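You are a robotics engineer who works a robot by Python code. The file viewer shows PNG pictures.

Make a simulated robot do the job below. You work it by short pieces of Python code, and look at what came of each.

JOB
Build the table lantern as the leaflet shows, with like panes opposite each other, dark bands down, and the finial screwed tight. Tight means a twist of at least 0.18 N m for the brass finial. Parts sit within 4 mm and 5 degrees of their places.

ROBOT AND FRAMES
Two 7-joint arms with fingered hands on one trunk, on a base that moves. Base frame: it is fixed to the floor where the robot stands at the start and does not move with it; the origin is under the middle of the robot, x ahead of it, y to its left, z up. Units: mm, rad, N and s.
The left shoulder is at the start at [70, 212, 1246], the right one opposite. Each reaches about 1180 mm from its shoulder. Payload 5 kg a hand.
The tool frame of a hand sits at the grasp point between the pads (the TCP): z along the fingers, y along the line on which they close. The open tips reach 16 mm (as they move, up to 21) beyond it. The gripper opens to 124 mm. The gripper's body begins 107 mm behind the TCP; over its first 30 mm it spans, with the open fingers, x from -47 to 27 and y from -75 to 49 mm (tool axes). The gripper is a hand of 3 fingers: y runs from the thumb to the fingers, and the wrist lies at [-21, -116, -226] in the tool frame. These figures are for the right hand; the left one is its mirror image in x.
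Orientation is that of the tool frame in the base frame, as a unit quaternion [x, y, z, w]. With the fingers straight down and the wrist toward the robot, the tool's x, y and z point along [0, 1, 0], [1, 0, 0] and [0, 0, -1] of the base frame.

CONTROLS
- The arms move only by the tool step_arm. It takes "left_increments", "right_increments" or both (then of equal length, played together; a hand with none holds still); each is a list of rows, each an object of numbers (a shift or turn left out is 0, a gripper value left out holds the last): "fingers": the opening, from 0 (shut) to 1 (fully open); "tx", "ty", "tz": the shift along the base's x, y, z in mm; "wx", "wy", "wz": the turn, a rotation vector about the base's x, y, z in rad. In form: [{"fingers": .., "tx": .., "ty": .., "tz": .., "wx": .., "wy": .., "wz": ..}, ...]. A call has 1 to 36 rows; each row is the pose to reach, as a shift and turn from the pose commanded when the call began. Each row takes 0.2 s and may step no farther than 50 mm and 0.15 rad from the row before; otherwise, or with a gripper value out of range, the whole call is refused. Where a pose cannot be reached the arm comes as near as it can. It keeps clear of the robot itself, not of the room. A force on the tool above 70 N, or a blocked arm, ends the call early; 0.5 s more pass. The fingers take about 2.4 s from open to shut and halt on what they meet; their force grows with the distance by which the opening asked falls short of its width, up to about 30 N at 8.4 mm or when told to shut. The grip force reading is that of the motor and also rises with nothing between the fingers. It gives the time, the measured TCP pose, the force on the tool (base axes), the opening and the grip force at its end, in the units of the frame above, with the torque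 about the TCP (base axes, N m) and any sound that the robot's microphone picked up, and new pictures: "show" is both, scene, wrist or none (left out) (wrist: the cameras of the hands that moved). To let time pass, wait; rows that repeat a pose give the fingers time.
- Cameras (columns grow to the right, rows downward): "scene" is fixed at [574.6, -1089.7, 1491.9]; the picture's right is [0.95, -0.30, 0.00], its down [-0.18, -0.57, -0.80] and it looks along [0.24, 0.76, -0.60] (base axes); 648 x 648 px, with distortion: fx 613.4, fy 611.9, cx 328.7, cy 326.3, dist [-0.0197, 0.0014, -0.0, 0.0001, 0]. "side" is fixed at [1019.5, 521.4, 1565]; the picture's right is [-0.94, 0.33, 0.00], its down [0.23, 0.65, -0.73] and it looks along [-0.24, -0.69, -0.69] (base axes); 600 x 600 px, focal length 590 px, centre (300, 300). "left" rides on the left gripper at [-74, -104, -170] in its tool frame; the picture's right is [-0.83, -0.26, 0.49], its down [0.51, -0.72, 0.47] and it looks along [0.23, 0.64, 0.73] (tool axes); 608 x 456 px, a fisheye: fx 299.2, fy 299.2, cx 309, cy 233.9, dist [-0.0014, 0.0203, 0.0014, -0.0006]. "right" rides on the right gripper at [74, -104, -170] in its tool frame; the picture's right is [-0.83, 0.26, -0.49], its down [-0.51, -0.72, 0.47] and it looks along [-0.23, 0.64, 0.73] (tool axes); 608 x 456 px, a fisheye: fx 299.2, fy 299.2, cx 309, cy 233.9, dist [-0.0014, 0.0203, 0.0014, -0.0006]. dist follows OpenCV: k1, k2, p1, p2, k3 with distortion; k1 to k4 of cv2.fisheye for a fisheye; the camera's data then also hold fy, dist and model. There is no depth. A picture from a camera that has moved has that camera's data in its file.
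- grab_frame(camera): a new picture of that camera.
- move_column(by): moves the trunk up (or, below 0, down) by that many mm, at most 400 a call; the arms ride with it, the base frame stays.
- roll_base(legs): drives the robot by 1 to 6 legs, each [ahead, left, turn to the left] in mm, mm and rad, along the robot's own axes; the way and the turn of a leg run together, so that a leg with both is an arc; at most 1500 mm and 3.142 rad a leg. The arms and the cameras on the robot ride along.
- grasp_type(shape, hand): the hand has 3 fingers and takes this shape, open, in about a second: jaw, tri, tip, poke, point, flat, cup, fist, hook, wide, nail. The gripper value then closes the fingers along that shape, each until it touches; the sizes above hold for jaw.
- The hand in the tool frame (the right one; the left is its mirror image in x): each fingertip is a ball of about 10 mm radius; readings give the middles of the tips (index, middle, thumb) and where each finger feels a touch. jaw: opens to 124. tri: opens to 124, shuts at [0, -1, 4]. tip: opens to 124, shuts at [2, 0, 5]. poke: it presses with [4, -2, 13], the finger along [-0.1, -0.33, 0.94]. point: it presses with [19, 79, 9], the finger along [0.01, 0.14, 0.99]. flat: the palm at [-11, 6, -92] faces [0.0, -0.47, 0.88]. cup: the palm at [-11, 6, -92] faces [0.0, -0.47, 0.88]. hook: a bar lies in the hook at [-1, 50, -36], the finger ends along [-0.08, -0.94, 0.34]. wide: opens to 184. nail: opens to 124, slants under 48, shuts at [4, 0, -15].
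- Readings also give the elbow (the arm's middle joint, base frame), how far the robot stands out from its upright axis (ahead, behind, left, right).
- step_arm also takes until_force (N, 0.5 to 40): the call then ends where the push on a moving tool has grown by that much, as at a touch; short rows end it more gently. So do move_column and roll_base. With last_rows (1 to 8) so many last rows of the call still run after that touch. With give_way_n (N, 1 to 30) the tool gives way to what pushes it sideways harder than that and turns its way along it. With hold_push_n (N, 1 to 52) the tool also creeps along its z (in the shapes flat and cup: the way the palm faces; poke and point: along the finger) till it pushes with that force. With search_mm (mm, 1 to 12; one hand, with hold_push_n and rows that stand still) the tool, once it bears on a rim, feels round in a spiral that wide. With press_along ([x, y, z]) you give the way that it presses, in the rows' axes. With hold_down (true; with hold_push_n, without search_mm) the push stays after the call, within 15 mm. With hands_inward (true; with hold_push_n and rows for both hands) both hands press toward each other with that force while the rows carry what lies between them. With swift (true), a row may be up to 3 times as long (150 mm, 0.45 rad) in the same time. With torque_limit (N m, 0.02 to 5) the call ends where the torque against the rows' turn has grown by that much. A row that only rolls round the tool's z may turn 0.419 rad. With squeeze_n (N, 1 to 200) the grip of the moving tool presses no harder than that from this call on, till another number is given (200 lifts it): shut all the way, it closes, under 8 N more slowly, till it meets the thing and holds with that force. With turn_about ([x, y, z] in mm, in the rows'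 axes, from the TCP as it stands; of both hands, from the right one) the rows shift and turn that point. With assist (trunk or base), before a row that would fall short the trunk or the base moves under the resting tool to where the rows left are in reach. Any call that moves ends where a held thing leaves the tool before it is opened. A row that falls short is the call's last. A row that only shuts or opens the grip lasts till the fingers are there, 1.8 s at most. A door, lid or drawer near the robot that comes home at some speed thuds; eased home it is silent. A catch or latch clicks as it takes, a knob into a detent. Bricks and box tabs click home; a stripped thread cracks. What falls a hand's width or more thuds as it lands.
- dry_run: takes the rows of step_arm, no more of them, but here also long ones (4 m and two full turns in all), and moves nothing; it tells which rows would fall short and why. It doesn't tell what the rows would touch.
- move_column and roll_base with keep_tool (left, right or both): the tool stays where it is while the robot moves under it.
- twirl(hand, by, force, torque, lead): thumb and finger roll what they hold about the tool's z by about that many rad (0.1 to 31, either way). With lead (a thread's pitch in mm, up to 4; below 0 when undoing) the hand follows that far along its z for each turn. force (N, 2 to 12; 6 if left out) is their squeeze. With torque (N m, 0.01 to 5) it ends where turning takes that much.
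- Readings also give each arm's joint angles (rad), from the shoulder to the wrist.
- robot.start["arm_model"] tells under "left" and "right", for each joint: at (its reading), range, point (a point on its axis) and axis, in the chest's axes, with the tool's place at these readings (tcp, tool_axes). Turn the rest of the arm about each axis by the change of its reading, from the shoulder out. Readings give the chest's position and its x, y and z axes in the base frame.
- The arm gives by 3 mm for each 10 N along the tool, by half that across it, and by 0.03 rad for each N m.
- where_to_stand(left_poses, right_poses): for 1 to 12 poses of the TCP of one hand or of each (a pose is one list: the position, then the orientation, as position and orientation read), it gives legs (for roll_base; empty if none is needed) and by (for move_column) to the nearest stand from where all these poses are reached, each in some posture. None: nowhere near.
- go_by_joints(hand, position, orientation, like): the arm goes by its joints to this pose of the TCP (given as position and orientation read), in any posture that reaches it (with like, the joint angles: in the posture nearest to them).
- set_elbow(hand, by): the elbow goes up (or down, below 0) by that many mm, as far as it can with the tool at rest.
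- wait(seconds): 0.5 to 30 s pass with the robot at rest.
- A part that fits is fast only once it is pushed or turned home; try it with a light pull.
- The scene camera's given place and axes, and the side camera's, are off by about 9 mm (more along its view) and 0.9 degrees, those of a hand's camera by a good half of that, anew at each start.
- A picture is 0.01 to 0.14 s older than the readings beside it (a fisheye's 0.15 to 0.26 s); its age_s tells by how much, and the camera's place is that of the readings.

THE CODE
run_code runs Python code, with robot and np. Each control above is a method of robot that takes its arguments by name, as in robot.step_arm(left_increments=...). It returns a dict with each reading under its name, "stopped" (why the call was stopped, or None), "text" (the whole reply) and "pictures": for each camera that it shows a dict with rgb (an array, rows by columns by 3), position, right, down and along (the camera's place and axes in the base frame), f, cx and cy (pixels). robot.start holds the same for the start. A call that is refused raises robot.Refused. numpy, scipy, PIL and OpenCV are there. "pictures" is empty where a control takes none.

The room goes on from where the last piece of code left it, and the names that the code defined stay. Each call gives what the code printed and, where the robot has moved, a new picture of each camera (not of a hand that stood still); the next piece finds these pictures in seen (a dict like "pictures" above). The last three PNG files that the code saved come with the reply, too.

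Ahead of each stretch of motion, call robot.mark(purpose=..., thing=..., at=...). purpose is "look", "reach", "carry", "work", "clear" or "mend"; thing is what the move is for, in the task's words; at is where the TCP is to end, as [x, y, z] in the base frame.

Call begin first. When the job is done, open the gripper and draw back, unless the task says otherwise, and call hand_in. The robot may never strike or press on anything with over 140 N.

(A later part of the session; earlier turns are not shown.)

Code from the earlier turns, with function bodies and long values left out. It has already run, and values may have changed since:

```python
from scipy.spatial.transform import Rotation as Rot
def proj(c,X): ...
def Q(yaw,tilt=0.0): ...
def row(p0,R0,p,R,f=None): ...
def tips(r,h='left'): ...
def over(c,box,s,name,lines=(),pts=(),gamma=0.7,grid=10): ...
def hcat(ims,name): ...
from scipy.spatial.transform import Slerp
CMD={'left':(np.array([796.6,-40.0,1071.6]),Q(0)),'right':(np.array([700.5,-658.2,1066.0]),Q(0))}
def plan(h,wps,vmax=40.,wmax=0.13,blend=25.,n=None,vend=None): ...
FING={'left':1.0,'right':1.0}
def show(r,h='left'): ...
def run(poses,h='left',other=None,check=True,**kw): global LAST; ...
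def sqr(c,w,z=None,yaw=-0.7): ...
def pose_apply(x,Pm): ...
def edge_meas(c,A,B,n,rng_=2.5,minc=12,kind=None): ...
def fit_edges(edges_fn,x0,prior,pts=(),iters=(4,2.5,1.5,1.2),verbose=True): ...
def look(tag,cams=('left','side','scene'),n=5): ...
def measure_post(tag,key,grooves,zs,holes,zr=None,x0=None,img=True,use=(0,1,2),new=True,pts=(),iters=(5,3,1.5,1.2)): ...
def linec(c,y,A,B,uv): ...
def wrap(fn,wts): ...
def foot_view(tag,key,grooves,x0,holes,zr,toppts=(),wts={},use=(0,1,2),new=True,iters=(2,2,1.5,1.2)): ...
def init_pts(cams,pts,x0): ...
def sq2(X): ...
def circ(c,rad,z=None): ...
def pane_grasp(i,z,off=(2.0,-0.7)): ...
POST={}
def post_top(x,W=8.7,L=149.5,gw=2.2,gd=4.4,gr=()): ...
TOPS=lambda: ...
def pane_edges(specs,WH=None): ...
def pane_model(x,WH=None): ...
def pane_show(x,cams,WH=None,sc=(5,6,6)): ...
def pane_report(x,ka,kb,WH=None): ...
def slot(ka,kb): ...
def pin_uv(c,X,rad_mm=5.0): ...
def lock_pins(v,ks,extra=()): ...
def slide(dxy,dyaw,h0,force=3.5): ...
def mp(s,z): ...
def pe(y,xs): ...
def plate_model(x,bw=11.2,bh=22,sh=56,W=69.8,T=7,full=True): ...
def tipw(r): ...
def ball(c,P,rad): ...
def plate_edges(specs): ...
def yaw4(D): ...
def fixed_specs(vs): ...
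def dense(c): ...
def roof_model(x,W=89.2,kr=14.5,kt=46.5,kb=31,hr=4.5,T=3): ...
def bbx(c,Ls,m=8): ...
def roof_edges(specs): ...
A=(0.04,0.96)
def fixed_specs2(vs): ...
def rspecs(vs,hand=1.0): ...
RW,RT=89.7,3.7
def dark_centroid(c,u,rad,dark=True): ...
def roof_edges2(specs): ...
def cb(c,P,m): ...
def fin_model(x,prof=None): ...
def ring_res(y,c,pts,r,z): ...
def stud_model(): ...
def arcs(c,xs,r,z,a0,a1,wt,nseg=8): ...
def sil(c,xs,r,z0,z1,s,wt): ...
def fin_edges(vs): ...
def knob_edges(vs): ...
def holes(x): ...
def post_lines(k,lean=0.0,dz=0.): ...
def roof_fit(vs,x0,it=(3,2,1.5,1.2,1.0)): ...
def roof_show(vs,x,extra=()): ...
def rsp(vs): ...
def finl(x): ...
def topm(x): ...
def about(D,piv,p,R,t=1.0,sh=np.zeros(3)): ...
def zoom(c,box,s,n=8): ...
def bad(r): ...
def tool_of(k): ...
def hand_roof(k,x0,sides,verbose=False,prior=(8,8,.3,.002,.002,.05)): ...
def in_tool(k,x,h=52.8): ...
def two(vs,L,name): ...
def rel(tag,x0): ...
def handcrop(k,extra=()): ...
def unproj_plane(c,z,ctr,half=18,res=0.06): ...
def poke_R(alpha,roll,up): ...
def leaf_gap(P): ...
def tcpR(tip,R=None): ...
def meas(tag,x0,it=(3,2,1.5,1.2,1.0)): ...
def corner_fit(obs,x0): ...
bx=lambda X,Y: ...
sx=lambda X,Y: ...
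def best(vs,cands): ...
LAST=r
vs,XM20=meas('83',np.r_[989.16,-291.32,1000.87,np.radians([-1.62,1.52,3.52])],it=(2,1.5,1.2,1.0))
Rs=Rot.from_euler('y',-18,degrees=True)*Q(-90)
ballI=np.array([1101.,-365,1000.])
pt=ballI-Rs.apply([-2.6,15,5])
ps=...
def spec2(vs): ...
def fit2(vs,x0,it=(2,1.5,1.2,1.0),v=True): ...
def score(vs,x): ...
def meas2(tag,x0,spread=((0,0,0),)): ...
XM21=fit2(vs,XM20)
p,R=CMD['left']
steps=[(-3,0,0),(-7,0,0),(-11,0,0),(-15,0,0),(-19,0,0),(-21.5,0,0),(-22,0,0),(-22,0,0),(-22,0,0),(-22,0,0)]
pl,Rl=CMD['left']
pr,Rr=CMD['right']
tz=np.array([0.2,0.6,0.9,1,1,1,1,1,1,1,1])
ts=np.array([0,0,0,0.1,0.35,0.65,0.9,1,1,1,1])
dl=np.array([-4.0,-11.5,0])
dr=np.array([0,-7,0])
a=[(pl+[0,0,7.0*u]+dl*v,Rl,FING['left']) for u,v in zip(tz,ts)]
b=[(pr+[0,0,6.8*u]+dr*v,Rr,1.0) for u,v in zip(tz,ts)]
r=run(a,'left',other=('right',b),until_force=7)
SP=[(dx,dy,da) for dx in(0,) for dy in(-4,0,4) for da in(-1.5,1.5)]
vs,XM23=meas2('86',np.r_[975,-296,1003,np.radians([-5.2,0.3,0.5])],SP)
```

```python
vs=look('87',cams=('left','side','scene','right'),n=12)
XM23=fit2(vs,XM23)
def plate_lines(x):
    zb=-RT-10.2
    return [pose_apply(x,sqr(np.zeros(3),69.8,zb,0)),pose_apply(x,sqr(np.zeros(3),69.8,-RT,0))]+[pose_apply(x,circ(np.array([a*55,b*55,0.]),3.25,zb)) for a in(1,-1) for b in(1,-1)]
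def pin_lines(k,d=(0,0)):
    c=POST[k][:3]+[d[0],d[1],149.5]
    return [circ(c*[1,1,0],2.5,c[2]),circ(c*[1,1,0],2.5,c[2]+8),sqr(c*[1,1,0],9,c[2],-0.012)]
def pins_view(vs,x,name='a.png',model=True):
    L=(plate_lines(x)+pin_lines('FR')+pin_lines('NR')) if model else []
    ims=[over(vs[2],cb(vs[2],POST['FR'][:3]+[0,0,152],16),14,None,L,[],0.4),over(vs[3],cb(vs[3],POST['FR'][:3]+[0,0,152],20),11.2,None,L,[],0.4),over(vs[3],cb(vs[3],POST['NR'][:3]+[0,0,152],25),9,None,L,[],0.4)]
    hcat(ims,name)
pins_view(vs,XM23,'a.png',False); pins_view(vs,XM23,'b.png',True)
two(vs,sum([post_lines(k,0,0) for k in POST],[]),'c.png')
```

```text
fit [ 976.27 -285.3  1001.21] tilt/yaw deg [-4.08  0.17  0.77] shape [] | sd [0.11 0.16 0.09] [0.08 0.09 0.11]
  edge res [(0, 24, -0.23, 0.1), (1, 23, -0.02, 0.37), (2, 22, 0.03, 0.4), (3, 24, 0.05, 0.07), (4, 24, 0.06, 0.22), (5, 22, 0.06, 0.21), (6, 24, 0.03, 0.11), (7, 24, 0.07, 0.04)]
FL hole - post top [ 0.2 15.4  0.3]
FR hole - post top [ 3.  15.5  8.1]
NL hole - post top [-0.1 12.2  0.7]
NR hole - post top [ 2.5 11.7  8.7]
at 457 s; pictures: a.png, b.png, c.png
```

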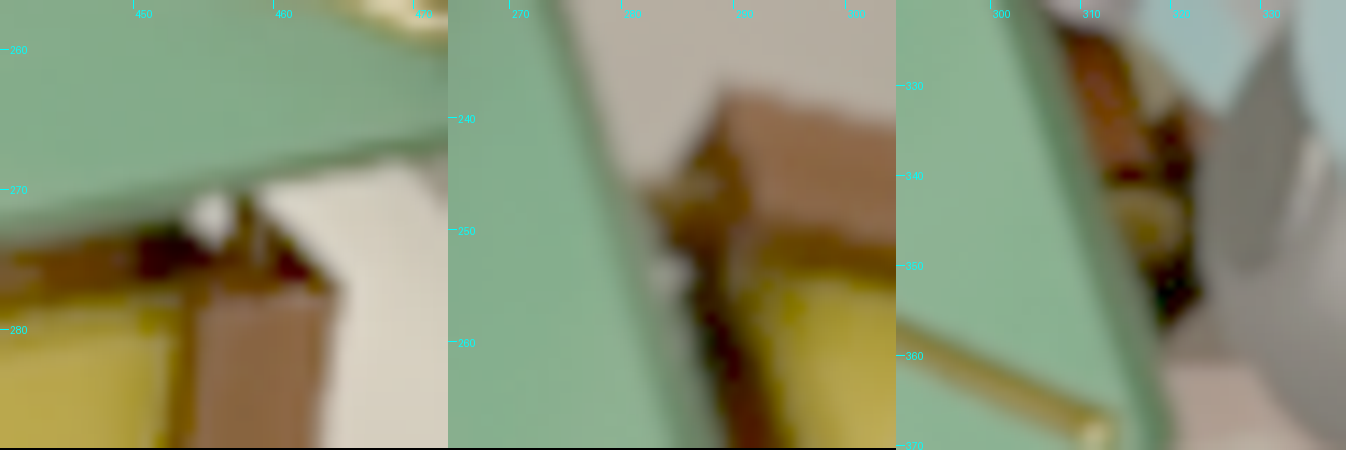

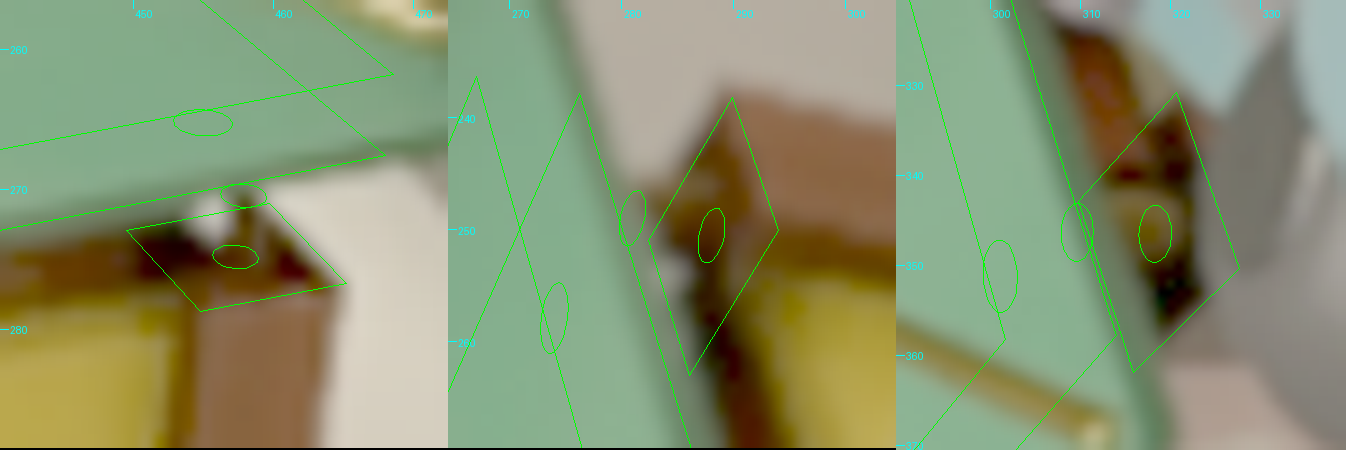

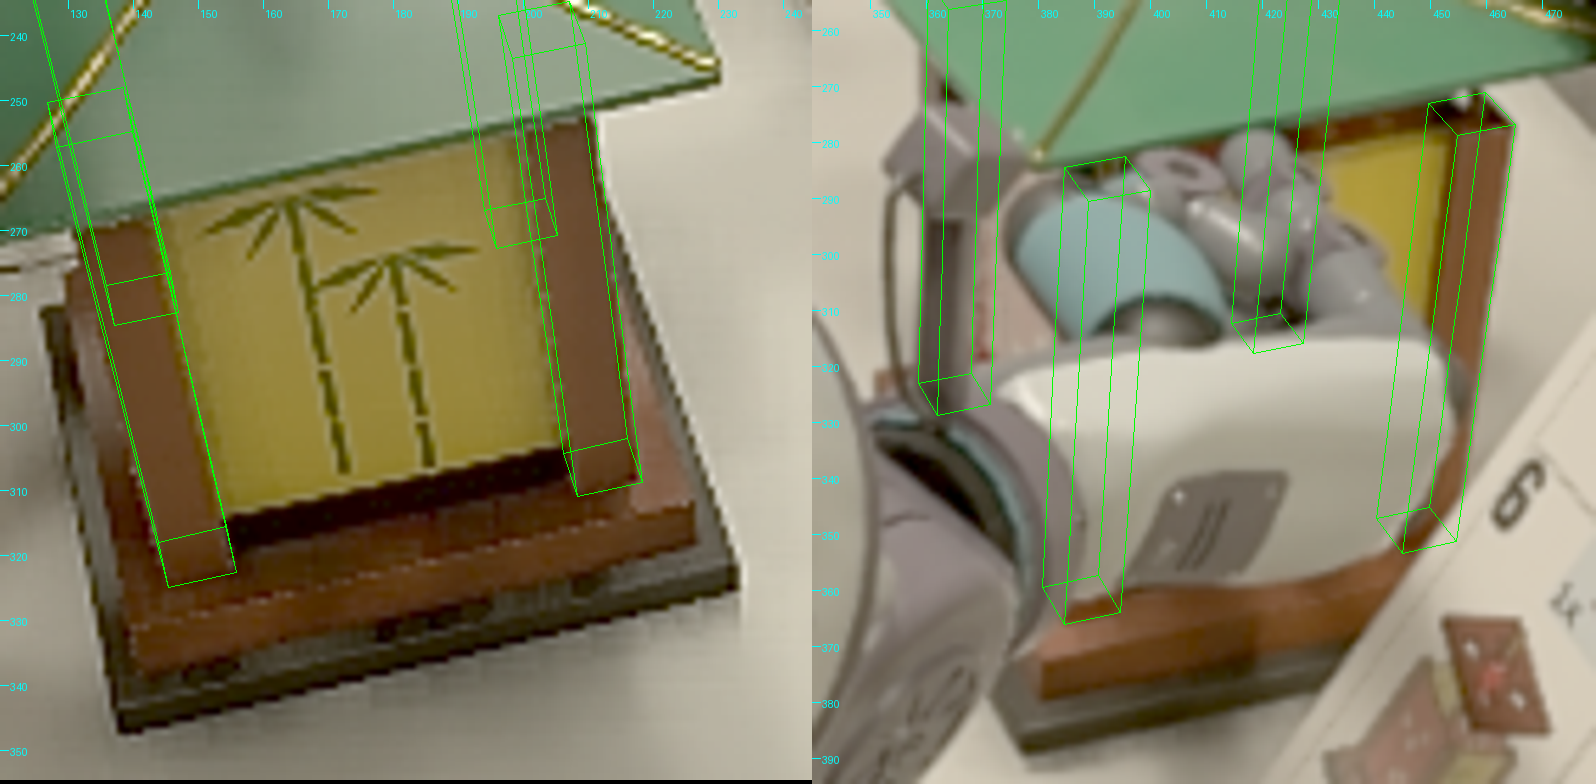

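```python
pr,Rr=CMD['right']
steps=[(0,-1.5,0),(0,-5,-0.5),(1,-10,-2),(4,-14,-8),(10,-13,-17),(17,-7,-26),(22,0,-31),(23,2,-32)]
robot.mark(purpose='mend',thing='top plate with roof and finial',at=list(map(float,pr+steps[-1])))
r=run([(pr+s,Rr,1.0) for s in steps],'right'); show(r,'left'); print(tips(r,'right')[0])
SP=[(dx,dy,da) for dx in(0,) for dy in(-6,-2,2,6) for da in(-1.5,1.5)]
vs,XM24=meas2('88',np.r_[975,-292,1001,np.radians([-4,0.1,0.0])],SP)
pins_view(vs,XM24,'c.png',True)
```

```text
t 458.6 stopped: None | pos [ 964.4 -384.   965.1] cmd [ 965.61 -384.92  963.3 ] rot err [-0.02  0.04 -0.25] 
   F [0.4, 0.4, 0.5] T [-0.02, 0.01, 0.02] open 0.0 grip 0.1 tips [[5.3, 1.5, 3.9], [-13.3, -4.3, -56.4], [8.3, -4.5, -49.5]] q [-0.813, 2.241, 0.553, 1.758, 1.937, 0.546, 1.66] elbow [515.3, -726.7, 1314.4]
   >> right joints allow a turn about the tool's z of: [0.349, -1.92]
t 458.6 stopped: None | pos [1076.3 -360.6 1012.1] cmd [1075.93 -361.5  1012.56] rot err [-0.02 -0.06  0.11] 
   F [0.5, -0.3, 0.6] T [-0.02, 0.01, -0.02] open 14.4 grip 0.1 tips [[-3.4, 15.3, 5.6], [12.9, -3.8, -57.0], [0.1, -17.3, 2.7]] q [1.951, 0.042, -1.433, 0.834, 1.731, -0.97, -0.977] elbow [689.5, 41.2, 1218.0]
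   >> right joints allow a turn about the tool's z of: [0.349, -1.92]
[ 969.11 -381.54  969.27]
scores [np.float64(0.85), np.float64(0.85), np.float64(0.85), np.float64(0.85), np.float64(0.85), np.float64(0.85), np.float64(0.67), np.float64(0.66)]
fit [ 974.95 -287.98 1001.27] tilt/yaw deg [-4.22  0.22  0.67] shape [] | sd [0.11 0.15 0.09] [0.08 0.09 0.11]
  edge res [(0, 24, -0.15, 0.16), (1, 24, -0.04, 0.29), (2, 22, 0.01, 0.34), (3, 24, 0.09, 0.06), (4, 21, 0.07, 0.24), (5, 23, 0.06, 0.24), (6, 24, 0.01, 0.14), (7, 24, 0.03, 0.05)]
FL hole - post top [-1.1 12.6  0.2]
FR hole - post top [ 1.6 12.7  8.3]
NL hole - post top [-1.3  9.5  0.7]
NR hole - post top [1.1 9.1 8.9]
at 459 s; pictures: scene, right, side, b.png, a.png, c.png
```

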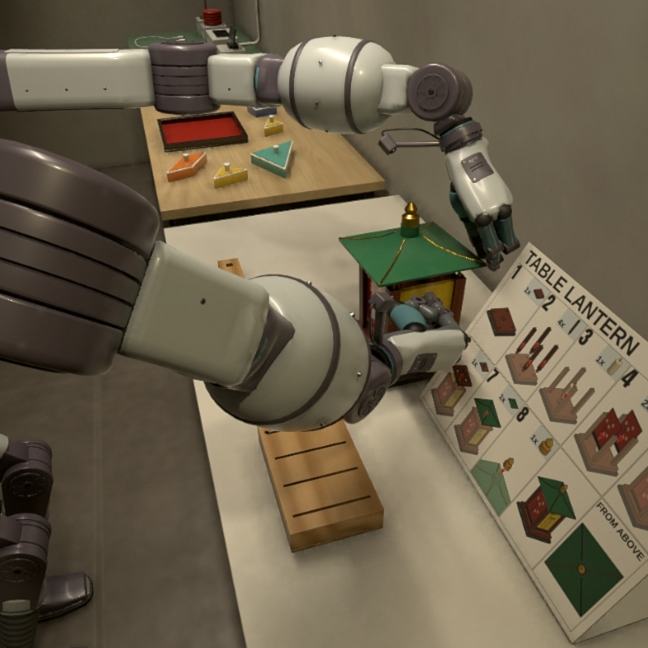

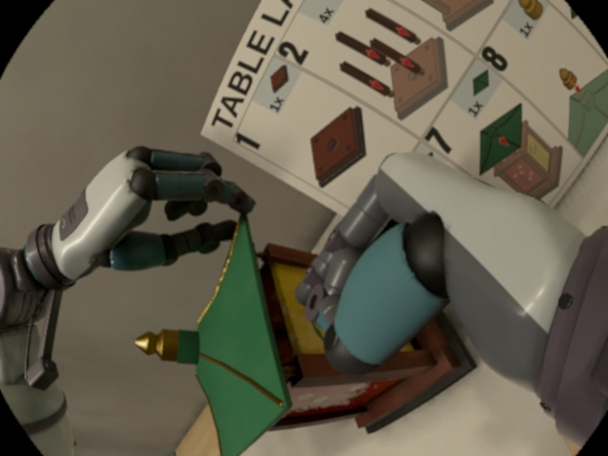

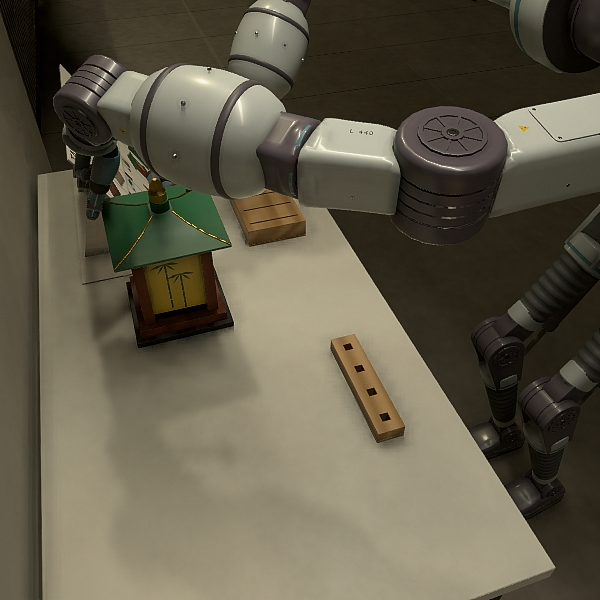

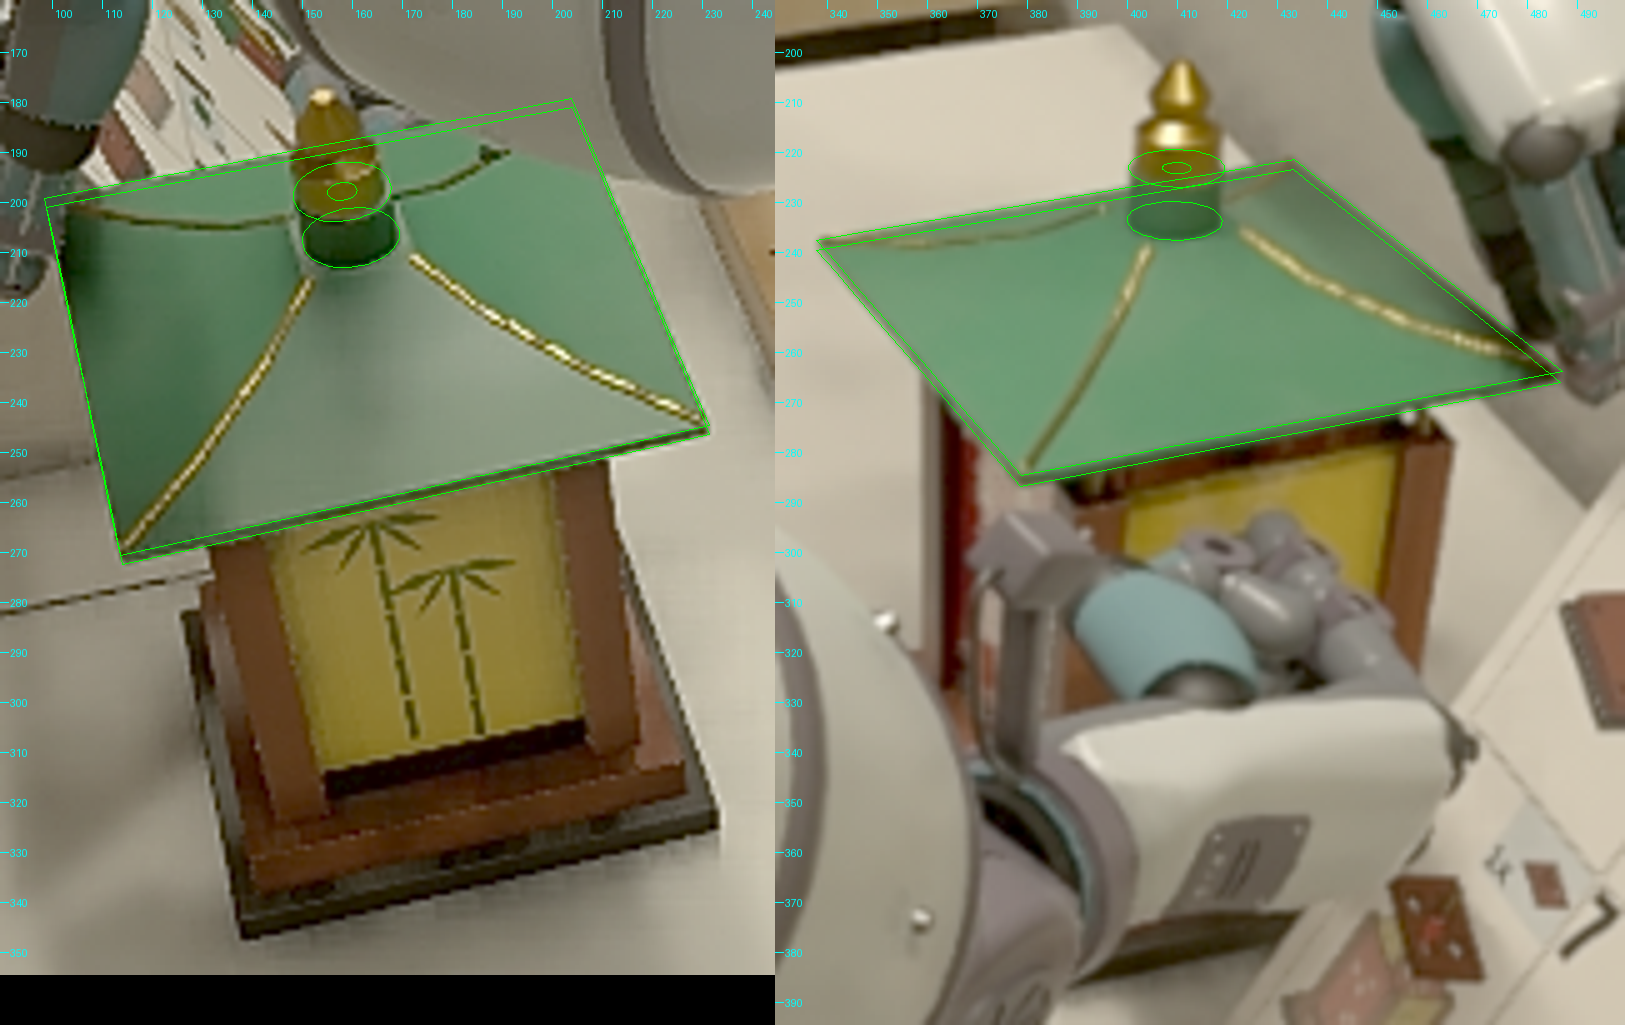

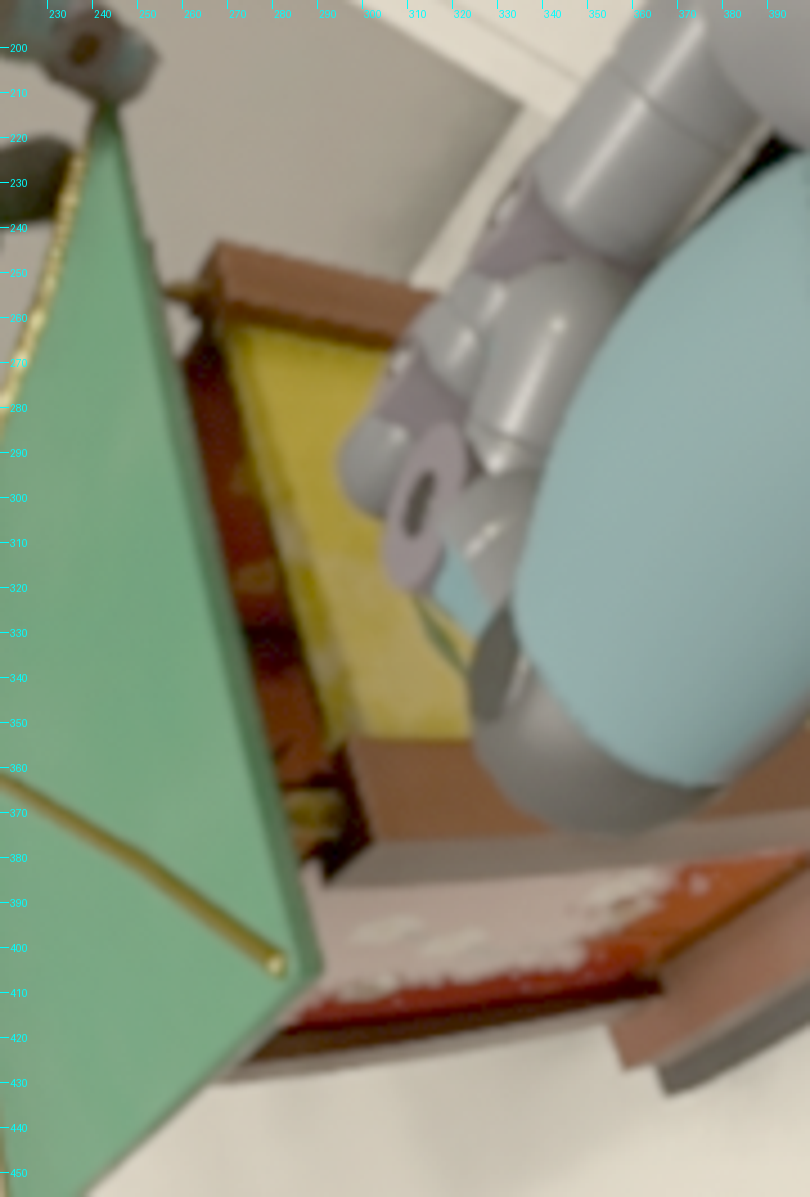

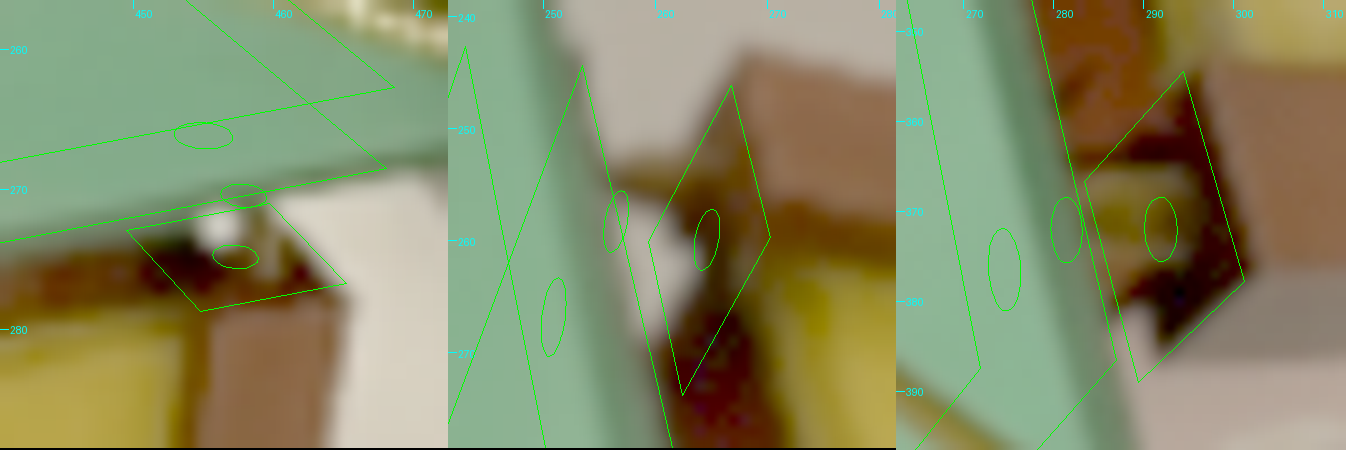

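```python
pr,Rr=CMD['right']
steps=[(0.5,3,0),(1.5,7,0),(2,10.5,0),(2,13,0),(2,14.5,0),(2,14.5,0),(2,14.5,0),(2,14.5,0),(2,14.5,0)]
robot.mark(purpose='mend',thing='yellow pane and its posts',at=list(map(float,pr+steps[-1])))
r=run([(pr+s,Rr,1.0) for s in steps],'right',until_force=3); print(tips(r,'right')[0],r.get('right_mean force'),r.get('right_touch'))
SP=[(dx,dy,da) for dx in(0,) for dy in(0,3) for da in(0,)]
vs,XM25=meas2('89',XM24,SP)
pins_view(vs,XM25,'c.png',True)
```

```text
t 460.6 stopped: None | pos [ 966.5 -370.6  964.3] cmd [ 967.61 -370.42  963.3 ] rot err [-0.02  0.04 -0.25] 
   F [0.0, -0.4, 0.9] T [0.0, -0.02, 0.0] open 0.0 grip 0.1 tips [[3.2, 2.5, 4.3], [-13.3, -4.3, -56.4], [8.3, -4.5, -49.5]] q [-0.819, 2.265, 0.557, 1.763, 1.986, 0.557, 1.623] elbow [522.0, -720.8, 1314.0]
   >> left_mean force: [0.54, -0.08, 0.63]
   >> right joints allow a turn about the tool's z of: [0.349, -1.92]
[ 971.43 -367.9   966.13] [-0.05, -0.38, -0.05] [[3.5, -1.4, 12.8], None, None]
scores [np.float64(0.85), np.float64(0.84)]
fit [ 974.8  -287.85 1001.16] tilt/yaw deg [-4.15  0.19  0.92] shape [] | sd [0.11 0.15 0.09] [0.08 0.09 0.11]
  edge res [(0, 24, -0.16, 0.14), (1, 24, -0.0, 0.34), (2, 21, 0.0, 0.4), (3, 24, 0.11, 0.07), (4, 22, 0.05, 0.25), (5, 22, 0.04, 0.22), (6, 24, -0.01, 0.08), (7, 24, 0.05, 0.04)]
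FL hole - post top [-1.5 13.   0.2]
FR hole - post top [ 1.7 13.1  8.1]
NL hole - post top [-1.7  9.5  0.7]
NR hole - post top [1.2 9.  8.7]
at 461 s; pictures: scene, right, side, b.png, a.png, c.png
```

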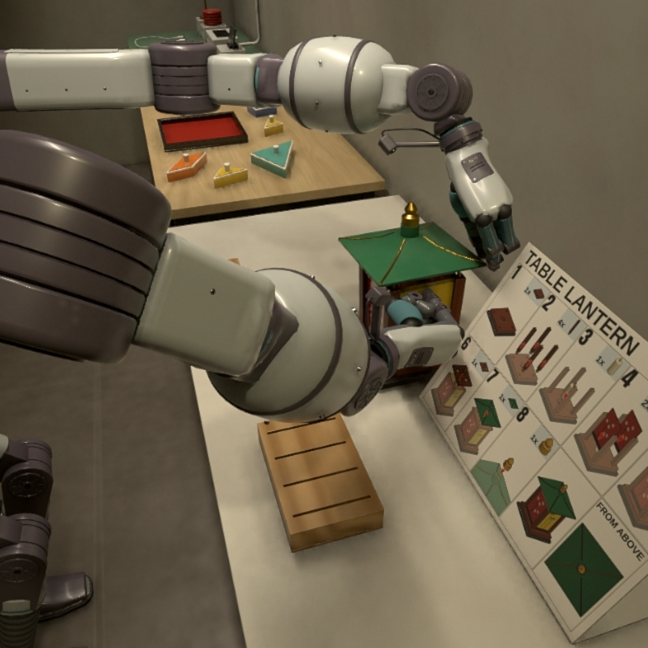

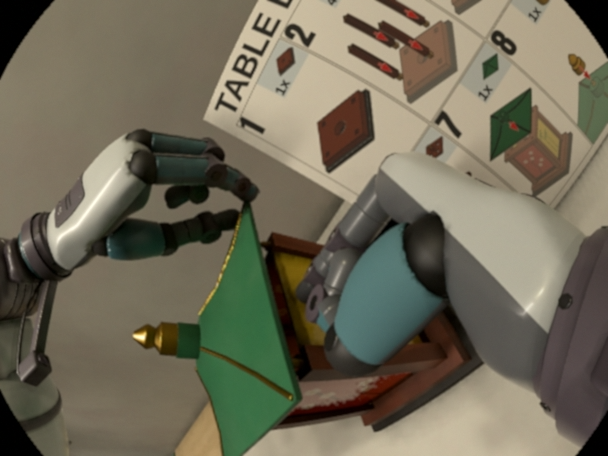

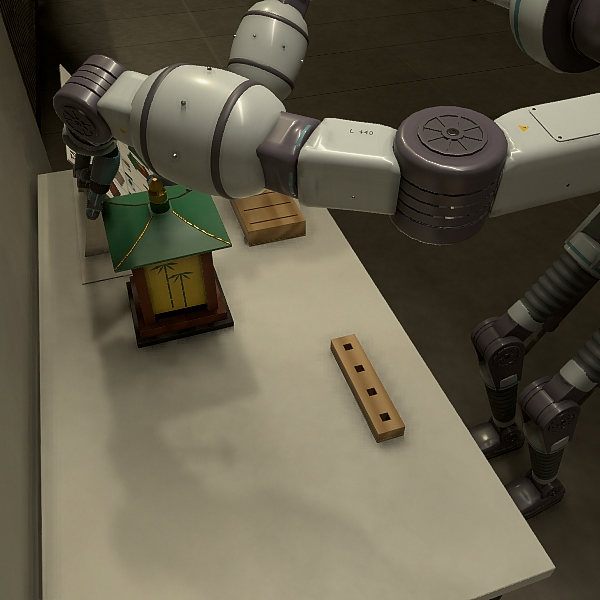

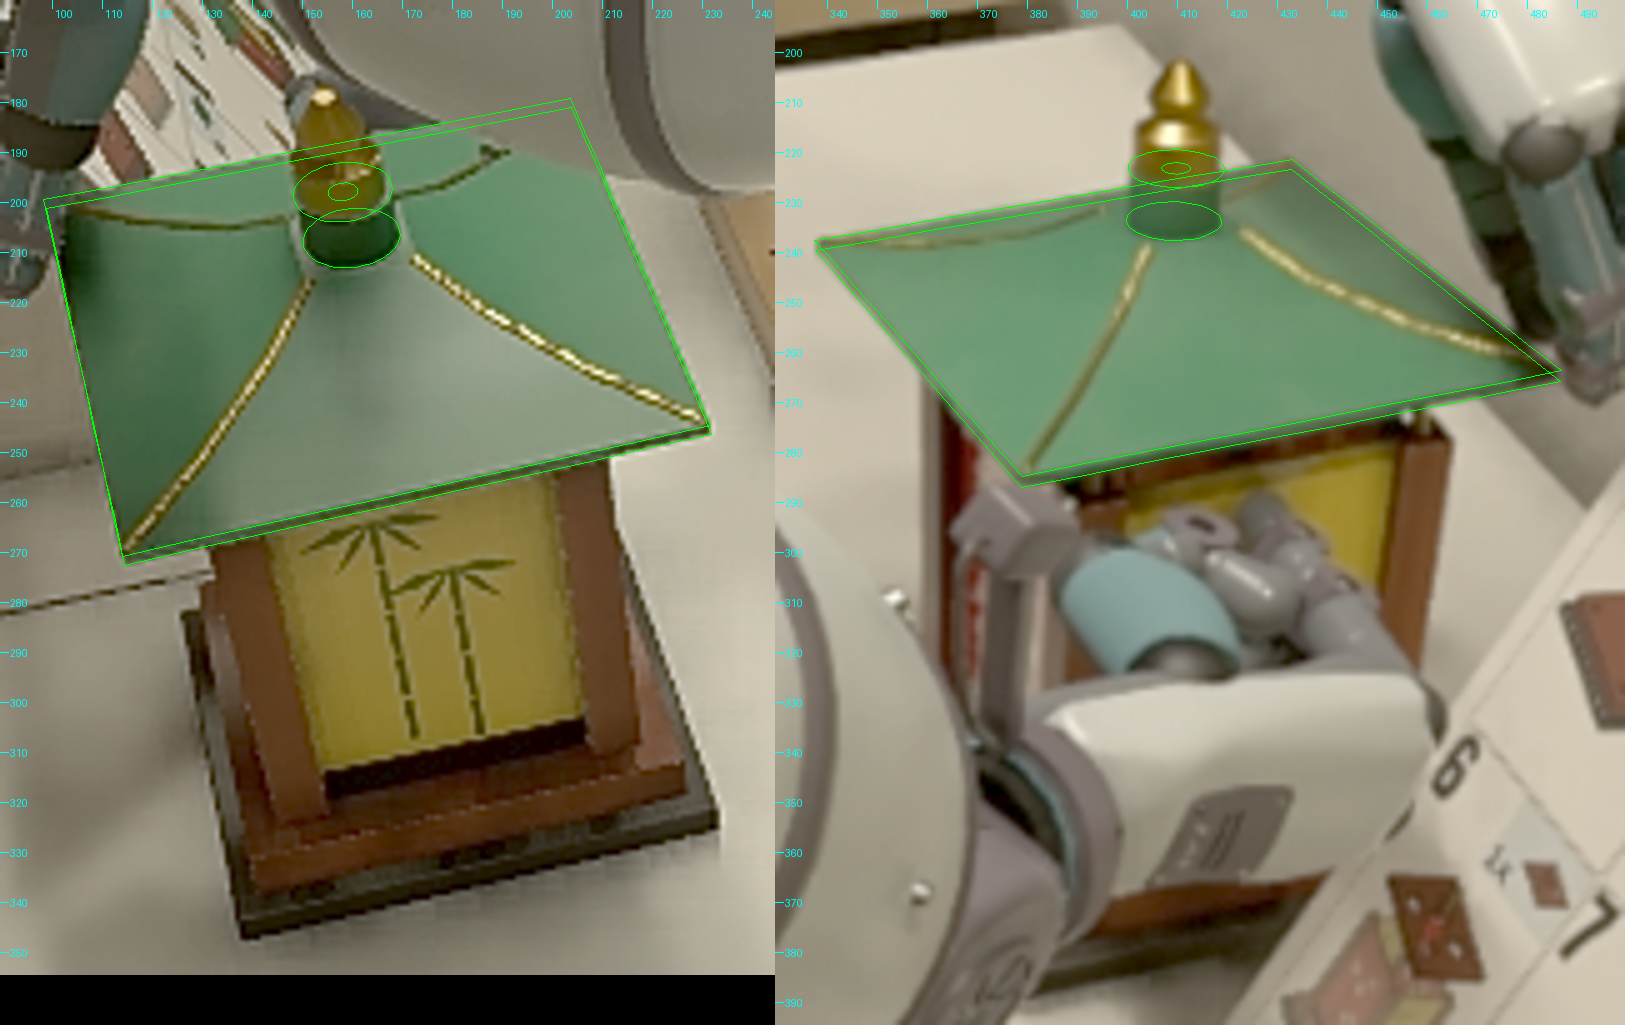

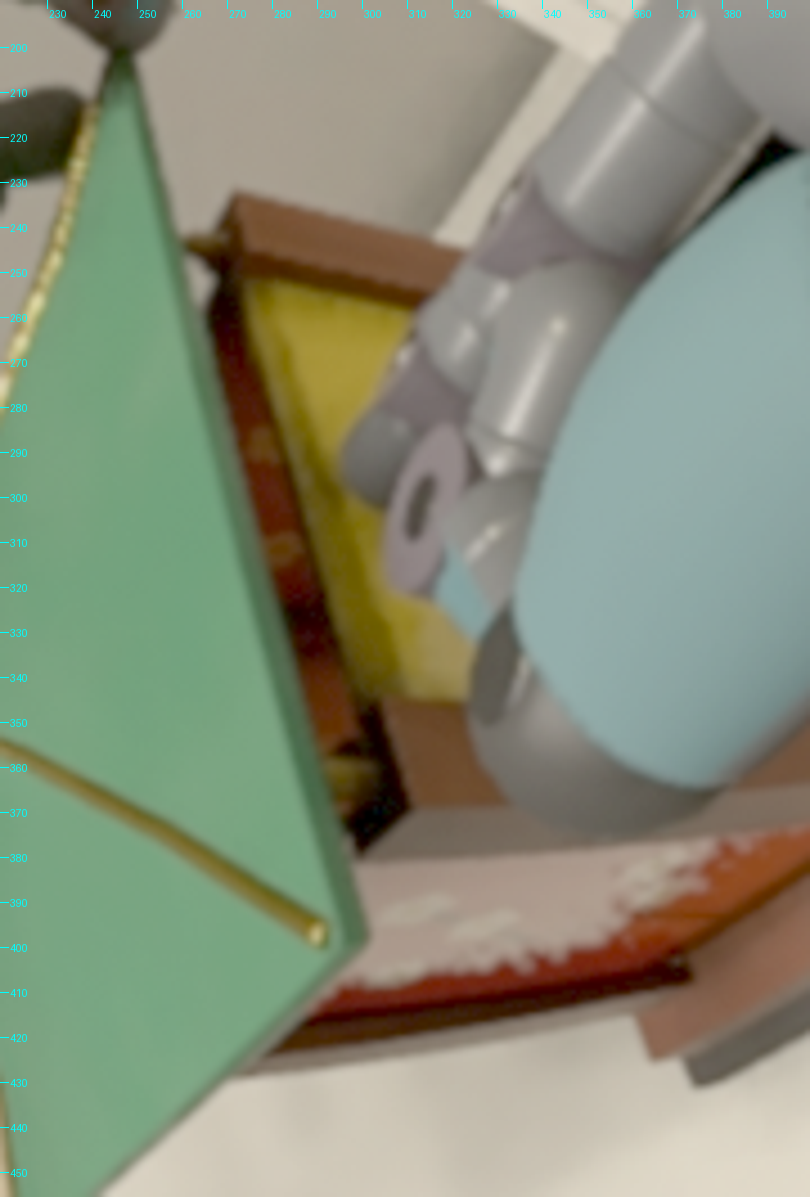

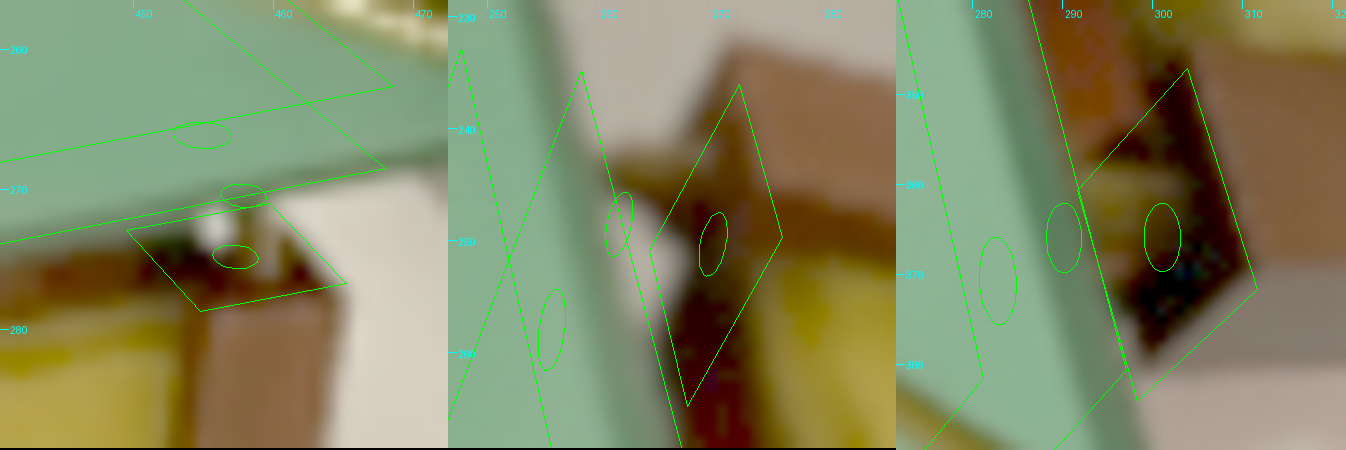

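```python
def hand_pts(op):
    h=op*124/2+10; P=[]
    def seg(a,b,r):
        for t in np.linspace(0,1,6): P.append(np.r_[np.array(a)*(1-t)+np.array(b)*t,r])
    seg((-2,h,5),(-4,h+8,-18),10); seg((-4,h+8,-18),(-7,max(h+5,38),-45),11); seg((-7,max(h+5,38),-45),(-9,35,-88),13)
    seg((0,-h,4),(0,-h-10,-22),10); seg((0,-h-10,-22),(-3,min(-h-8,-40),-50),14); seg((-3,min(-h-8,-40),-50),(-5,-42,-100),22)
    seg((13,-4,-57),(14,10,-38),10); seg((14,10,-38),(16,36,-42),11); seg((16,36,-42),(16,35,-88),13)
    seg((3,25,-100),(10,-60,-165),33); seg((-74,-104,-170),(0,-100,-200),16); seg((21,-116,-226),(21,-116,-226),55)
    return np.array(P)
def top_pts(x):
    P=[]
    for u in np.linspace(-RW,RW,37):
        for v in np.linspace(-RW,RW,37):
            m=max(abs(u),abs(v)); P.append((u,v,28.6*min(1,((RW-m)/(RW-20)))**1.5))
    P+=[(14*np.cos(a),14*np.sin(a),z) for a in np.arange(0,6.28,0.6) for z in (35,46,58)]+[(0,0,83),(8,0,70),(-8,0,70),(0,8,70),(0,-8,70)]
    return pose_apply(x,np.array(P,float))
def clearance(ps,x):
    T_=top_pts(x); out=[]
    for q,S_,f in ps:
        H=hand_pts(f); W=q+S_.apply(H[:,:3]); d=np.linalg.norm(W[:,None]-T_[None],axis=2).min(1)-H[:,3]
        out.append((round(d.min()),int(d.argmin()//6),round((W[:,2]-H[:,3]).min())))
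    return out
p,R=CMD['left']
RL=Rot.from_euler('x',-52,degrees=True)*Q(-0.9)
zt=928.
mids=np.array([975.5,-245.2+9+7+9.5+14,zt]); pL=mids-RL.apply([-0.3,-0.8,4])
sl=Slerp([0,1],Rot.concatenate([R,RL]))
ps=plan('left',[(p+[13,2,4],R,0.1),(np.array([1092,-280,1035.]),sl(0.25),0.25),(np.array([1050,-165,1020.]),sl(0.65),0.6),(pL+[0,35,25],RL,0.73),(pL,RL,0.73)],vmax=30,wmax=0.11,blend=25)
print(len(ps),pL,np.degrees((RL*R.inv()).magnitude()))
print(clearance(ps,XM25))
print(clearance([(pL+[0,-14,0],RL,0.73)],XM25),clearance([(pL+[0,-22,0],RL,0.73)],XM25+[0,-11,0,0,0,0]))
print(robot.dry_run(left_increments=[row(p,R,q,S_,f) for q,S_,f in ps])['text'])
```

```text
22 [ 976.3  -202.37  930.24] 108.4616861918415
[(8, 0, 1000), (15, 0, 1005), (18, 3, 1008), (20, 3, 1011), (22, 3, 1014), (21, 3, 1015), (17, 3, 1012), (13, 3, 1009), (9, 3, 1006), (10, 3, 1003), (19, 3, 1000), (31, 3, 998), (30, 0, 994), (21, 0, 987), (9, 0, 978), (2, 0, 969), (8, 0, 961), (18, 0, 953), (29, 0, 945), (32, 1, 933), (28, 5, 921), (26, 5, 917)]
[(17, 5, 917)] [(18, 5, 917)]
every row is in reach
left fingertips at the last pose, as now bent (base frame): [[992.0, -208.0, 929.0], [973.0, -149.0, 954.0], [959.0, -204.0, 927.0]]
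at 461 s; pictures: scene, side
```

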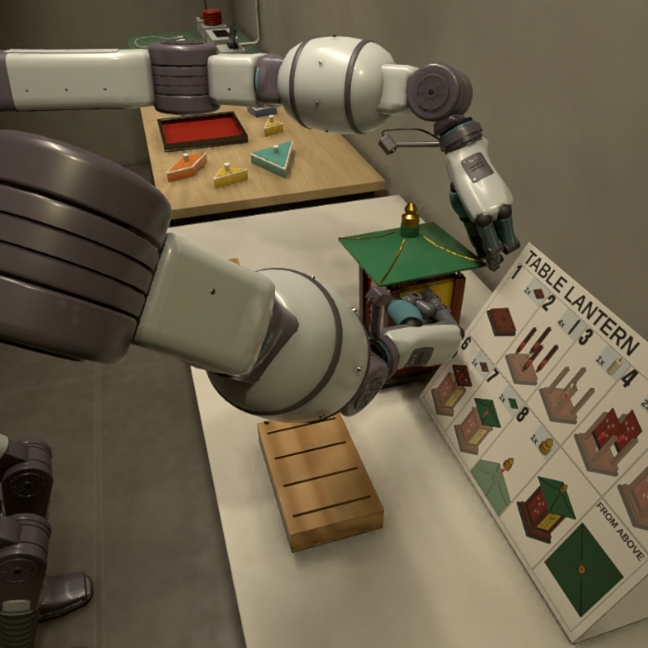

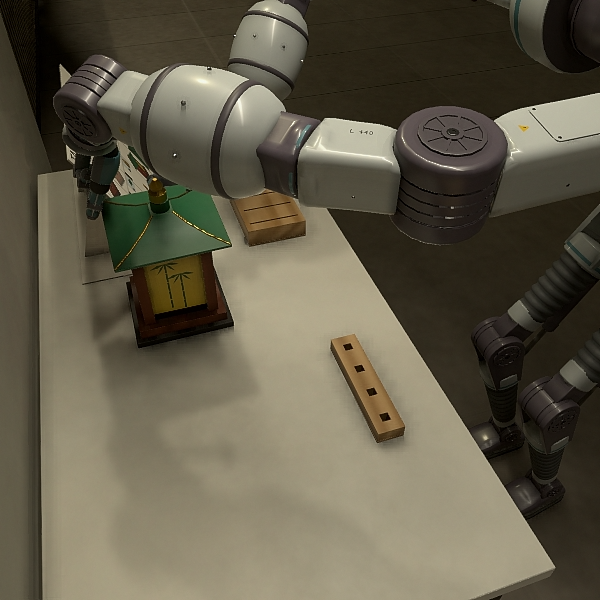

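```python
zt=934.
mids=np.array([975.0,-245.2+9+7.5+9.5+14,zt]); pL=mids-RL.apply([-0.3,-0.8,4])
ps=plan('left',[(p+[14,2,5],R,0.1),(np.array([1098,-280,1042.]),sl(0.22),0.2),(np.array([1062,-140,1040.]),sl(0.65),0.55),(pL+[6,48,40],RL,0.73),(pL,RL,0.73)],vmax=30,wmax=0.11,blend=25)
cl=clearance(ps,XM25); print(len(ps),cl)
if min(c[0] for c in cl[1:])>=12:
    robot.mark(purpose='mend',thing='posts under the top plate',at=list(map(float,pL)))
    r=run(ps); show(r,'right'); print(tips(r))
    vs=look('90',cams=('left','side','scene','right'),n=6)
    L=sum([post_lines(k,0,0) for k in ('FL','NL')],[])
    over(vs[0],(100,60,608,456),2.6,'a.png',roof_model(XM25,W=RW,kr=15,kb=28.6,T=RT)+L+[ball(vs[0],t,9) for t in tips(r)],[],0.55)
    roof_show(vs,XM25); pins_view(vs,XM25,'c.png',True)
```

```text
22 [(8, 0, 1001), (18, 0, 1007), (24, 3, 1013), (29, 3, 1018), (32, 3, 1022), (31, 3, 1023), (28, 3, 1021), (25, 3, 1020), (26, 3, 1019), (35, 3, 1018), (48, 3, 1017), (55, 0, 1016), (54, 0, 1012), (45, 0, 1004), (34, 0, 995), (27, 0, 986), (25, 0, 977), (27, 0, 970), (28, 0, 959), (27, 1, 942), (24, 2, 928), (22, 5, 923)]
t 465.5 stopped: None | pos [ 976.  -201.2  936.3] cmd [ 975.8  -201.87  936.24] rot err [-0.12 -0.08  0.22] 
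   F [1.2, 0.0, 0.1] T [0.0, 0.0, -0.03] open 90.6 grip 0.1 tips [[0.2, 53.6, 4.7], [12.9, -3.8, -57.0], [-0.7, -56.0, 4.2]] q [1.696, 0.682, -1.503, 1.644, 0.937, -0.407, 1.534] elbow [584.4, 332.4, 1119.6]
   >> left joints allow a turn about the tool's z of: [5.411, -2.618]
t 465.5 stopped: None | pos [ 966.6 -370.4  964.5] cmd [ 967.61 -370.42  963.3 ] rot err [-0.02  0.04 -0.25] 
   F [0.4, -1.5, 0.0] T [0.01, 0.04, -0.01] open 0.0 grip 0.1 tips [[3.9, 1.1, 4.1], [-13.3, -4.3, -56.4], [8.3, -4.5, -49.5]] q [-0.808, 2.269, 0.546, 1.766, 1.99, 0.56, 1.627] elbow [527.8, -719.8, 1314.0]
   >> left joints allow a turn about the tool's z of: [5.411, -2.618]
[[1029.62 -205.1   934.  ]
 [ 972.16 -148.27  961.07]
 [ 920.01 -204.62  933.5 ]]
at 466 s; pictures: scene, left, side, a.png, b.png, c.png
```

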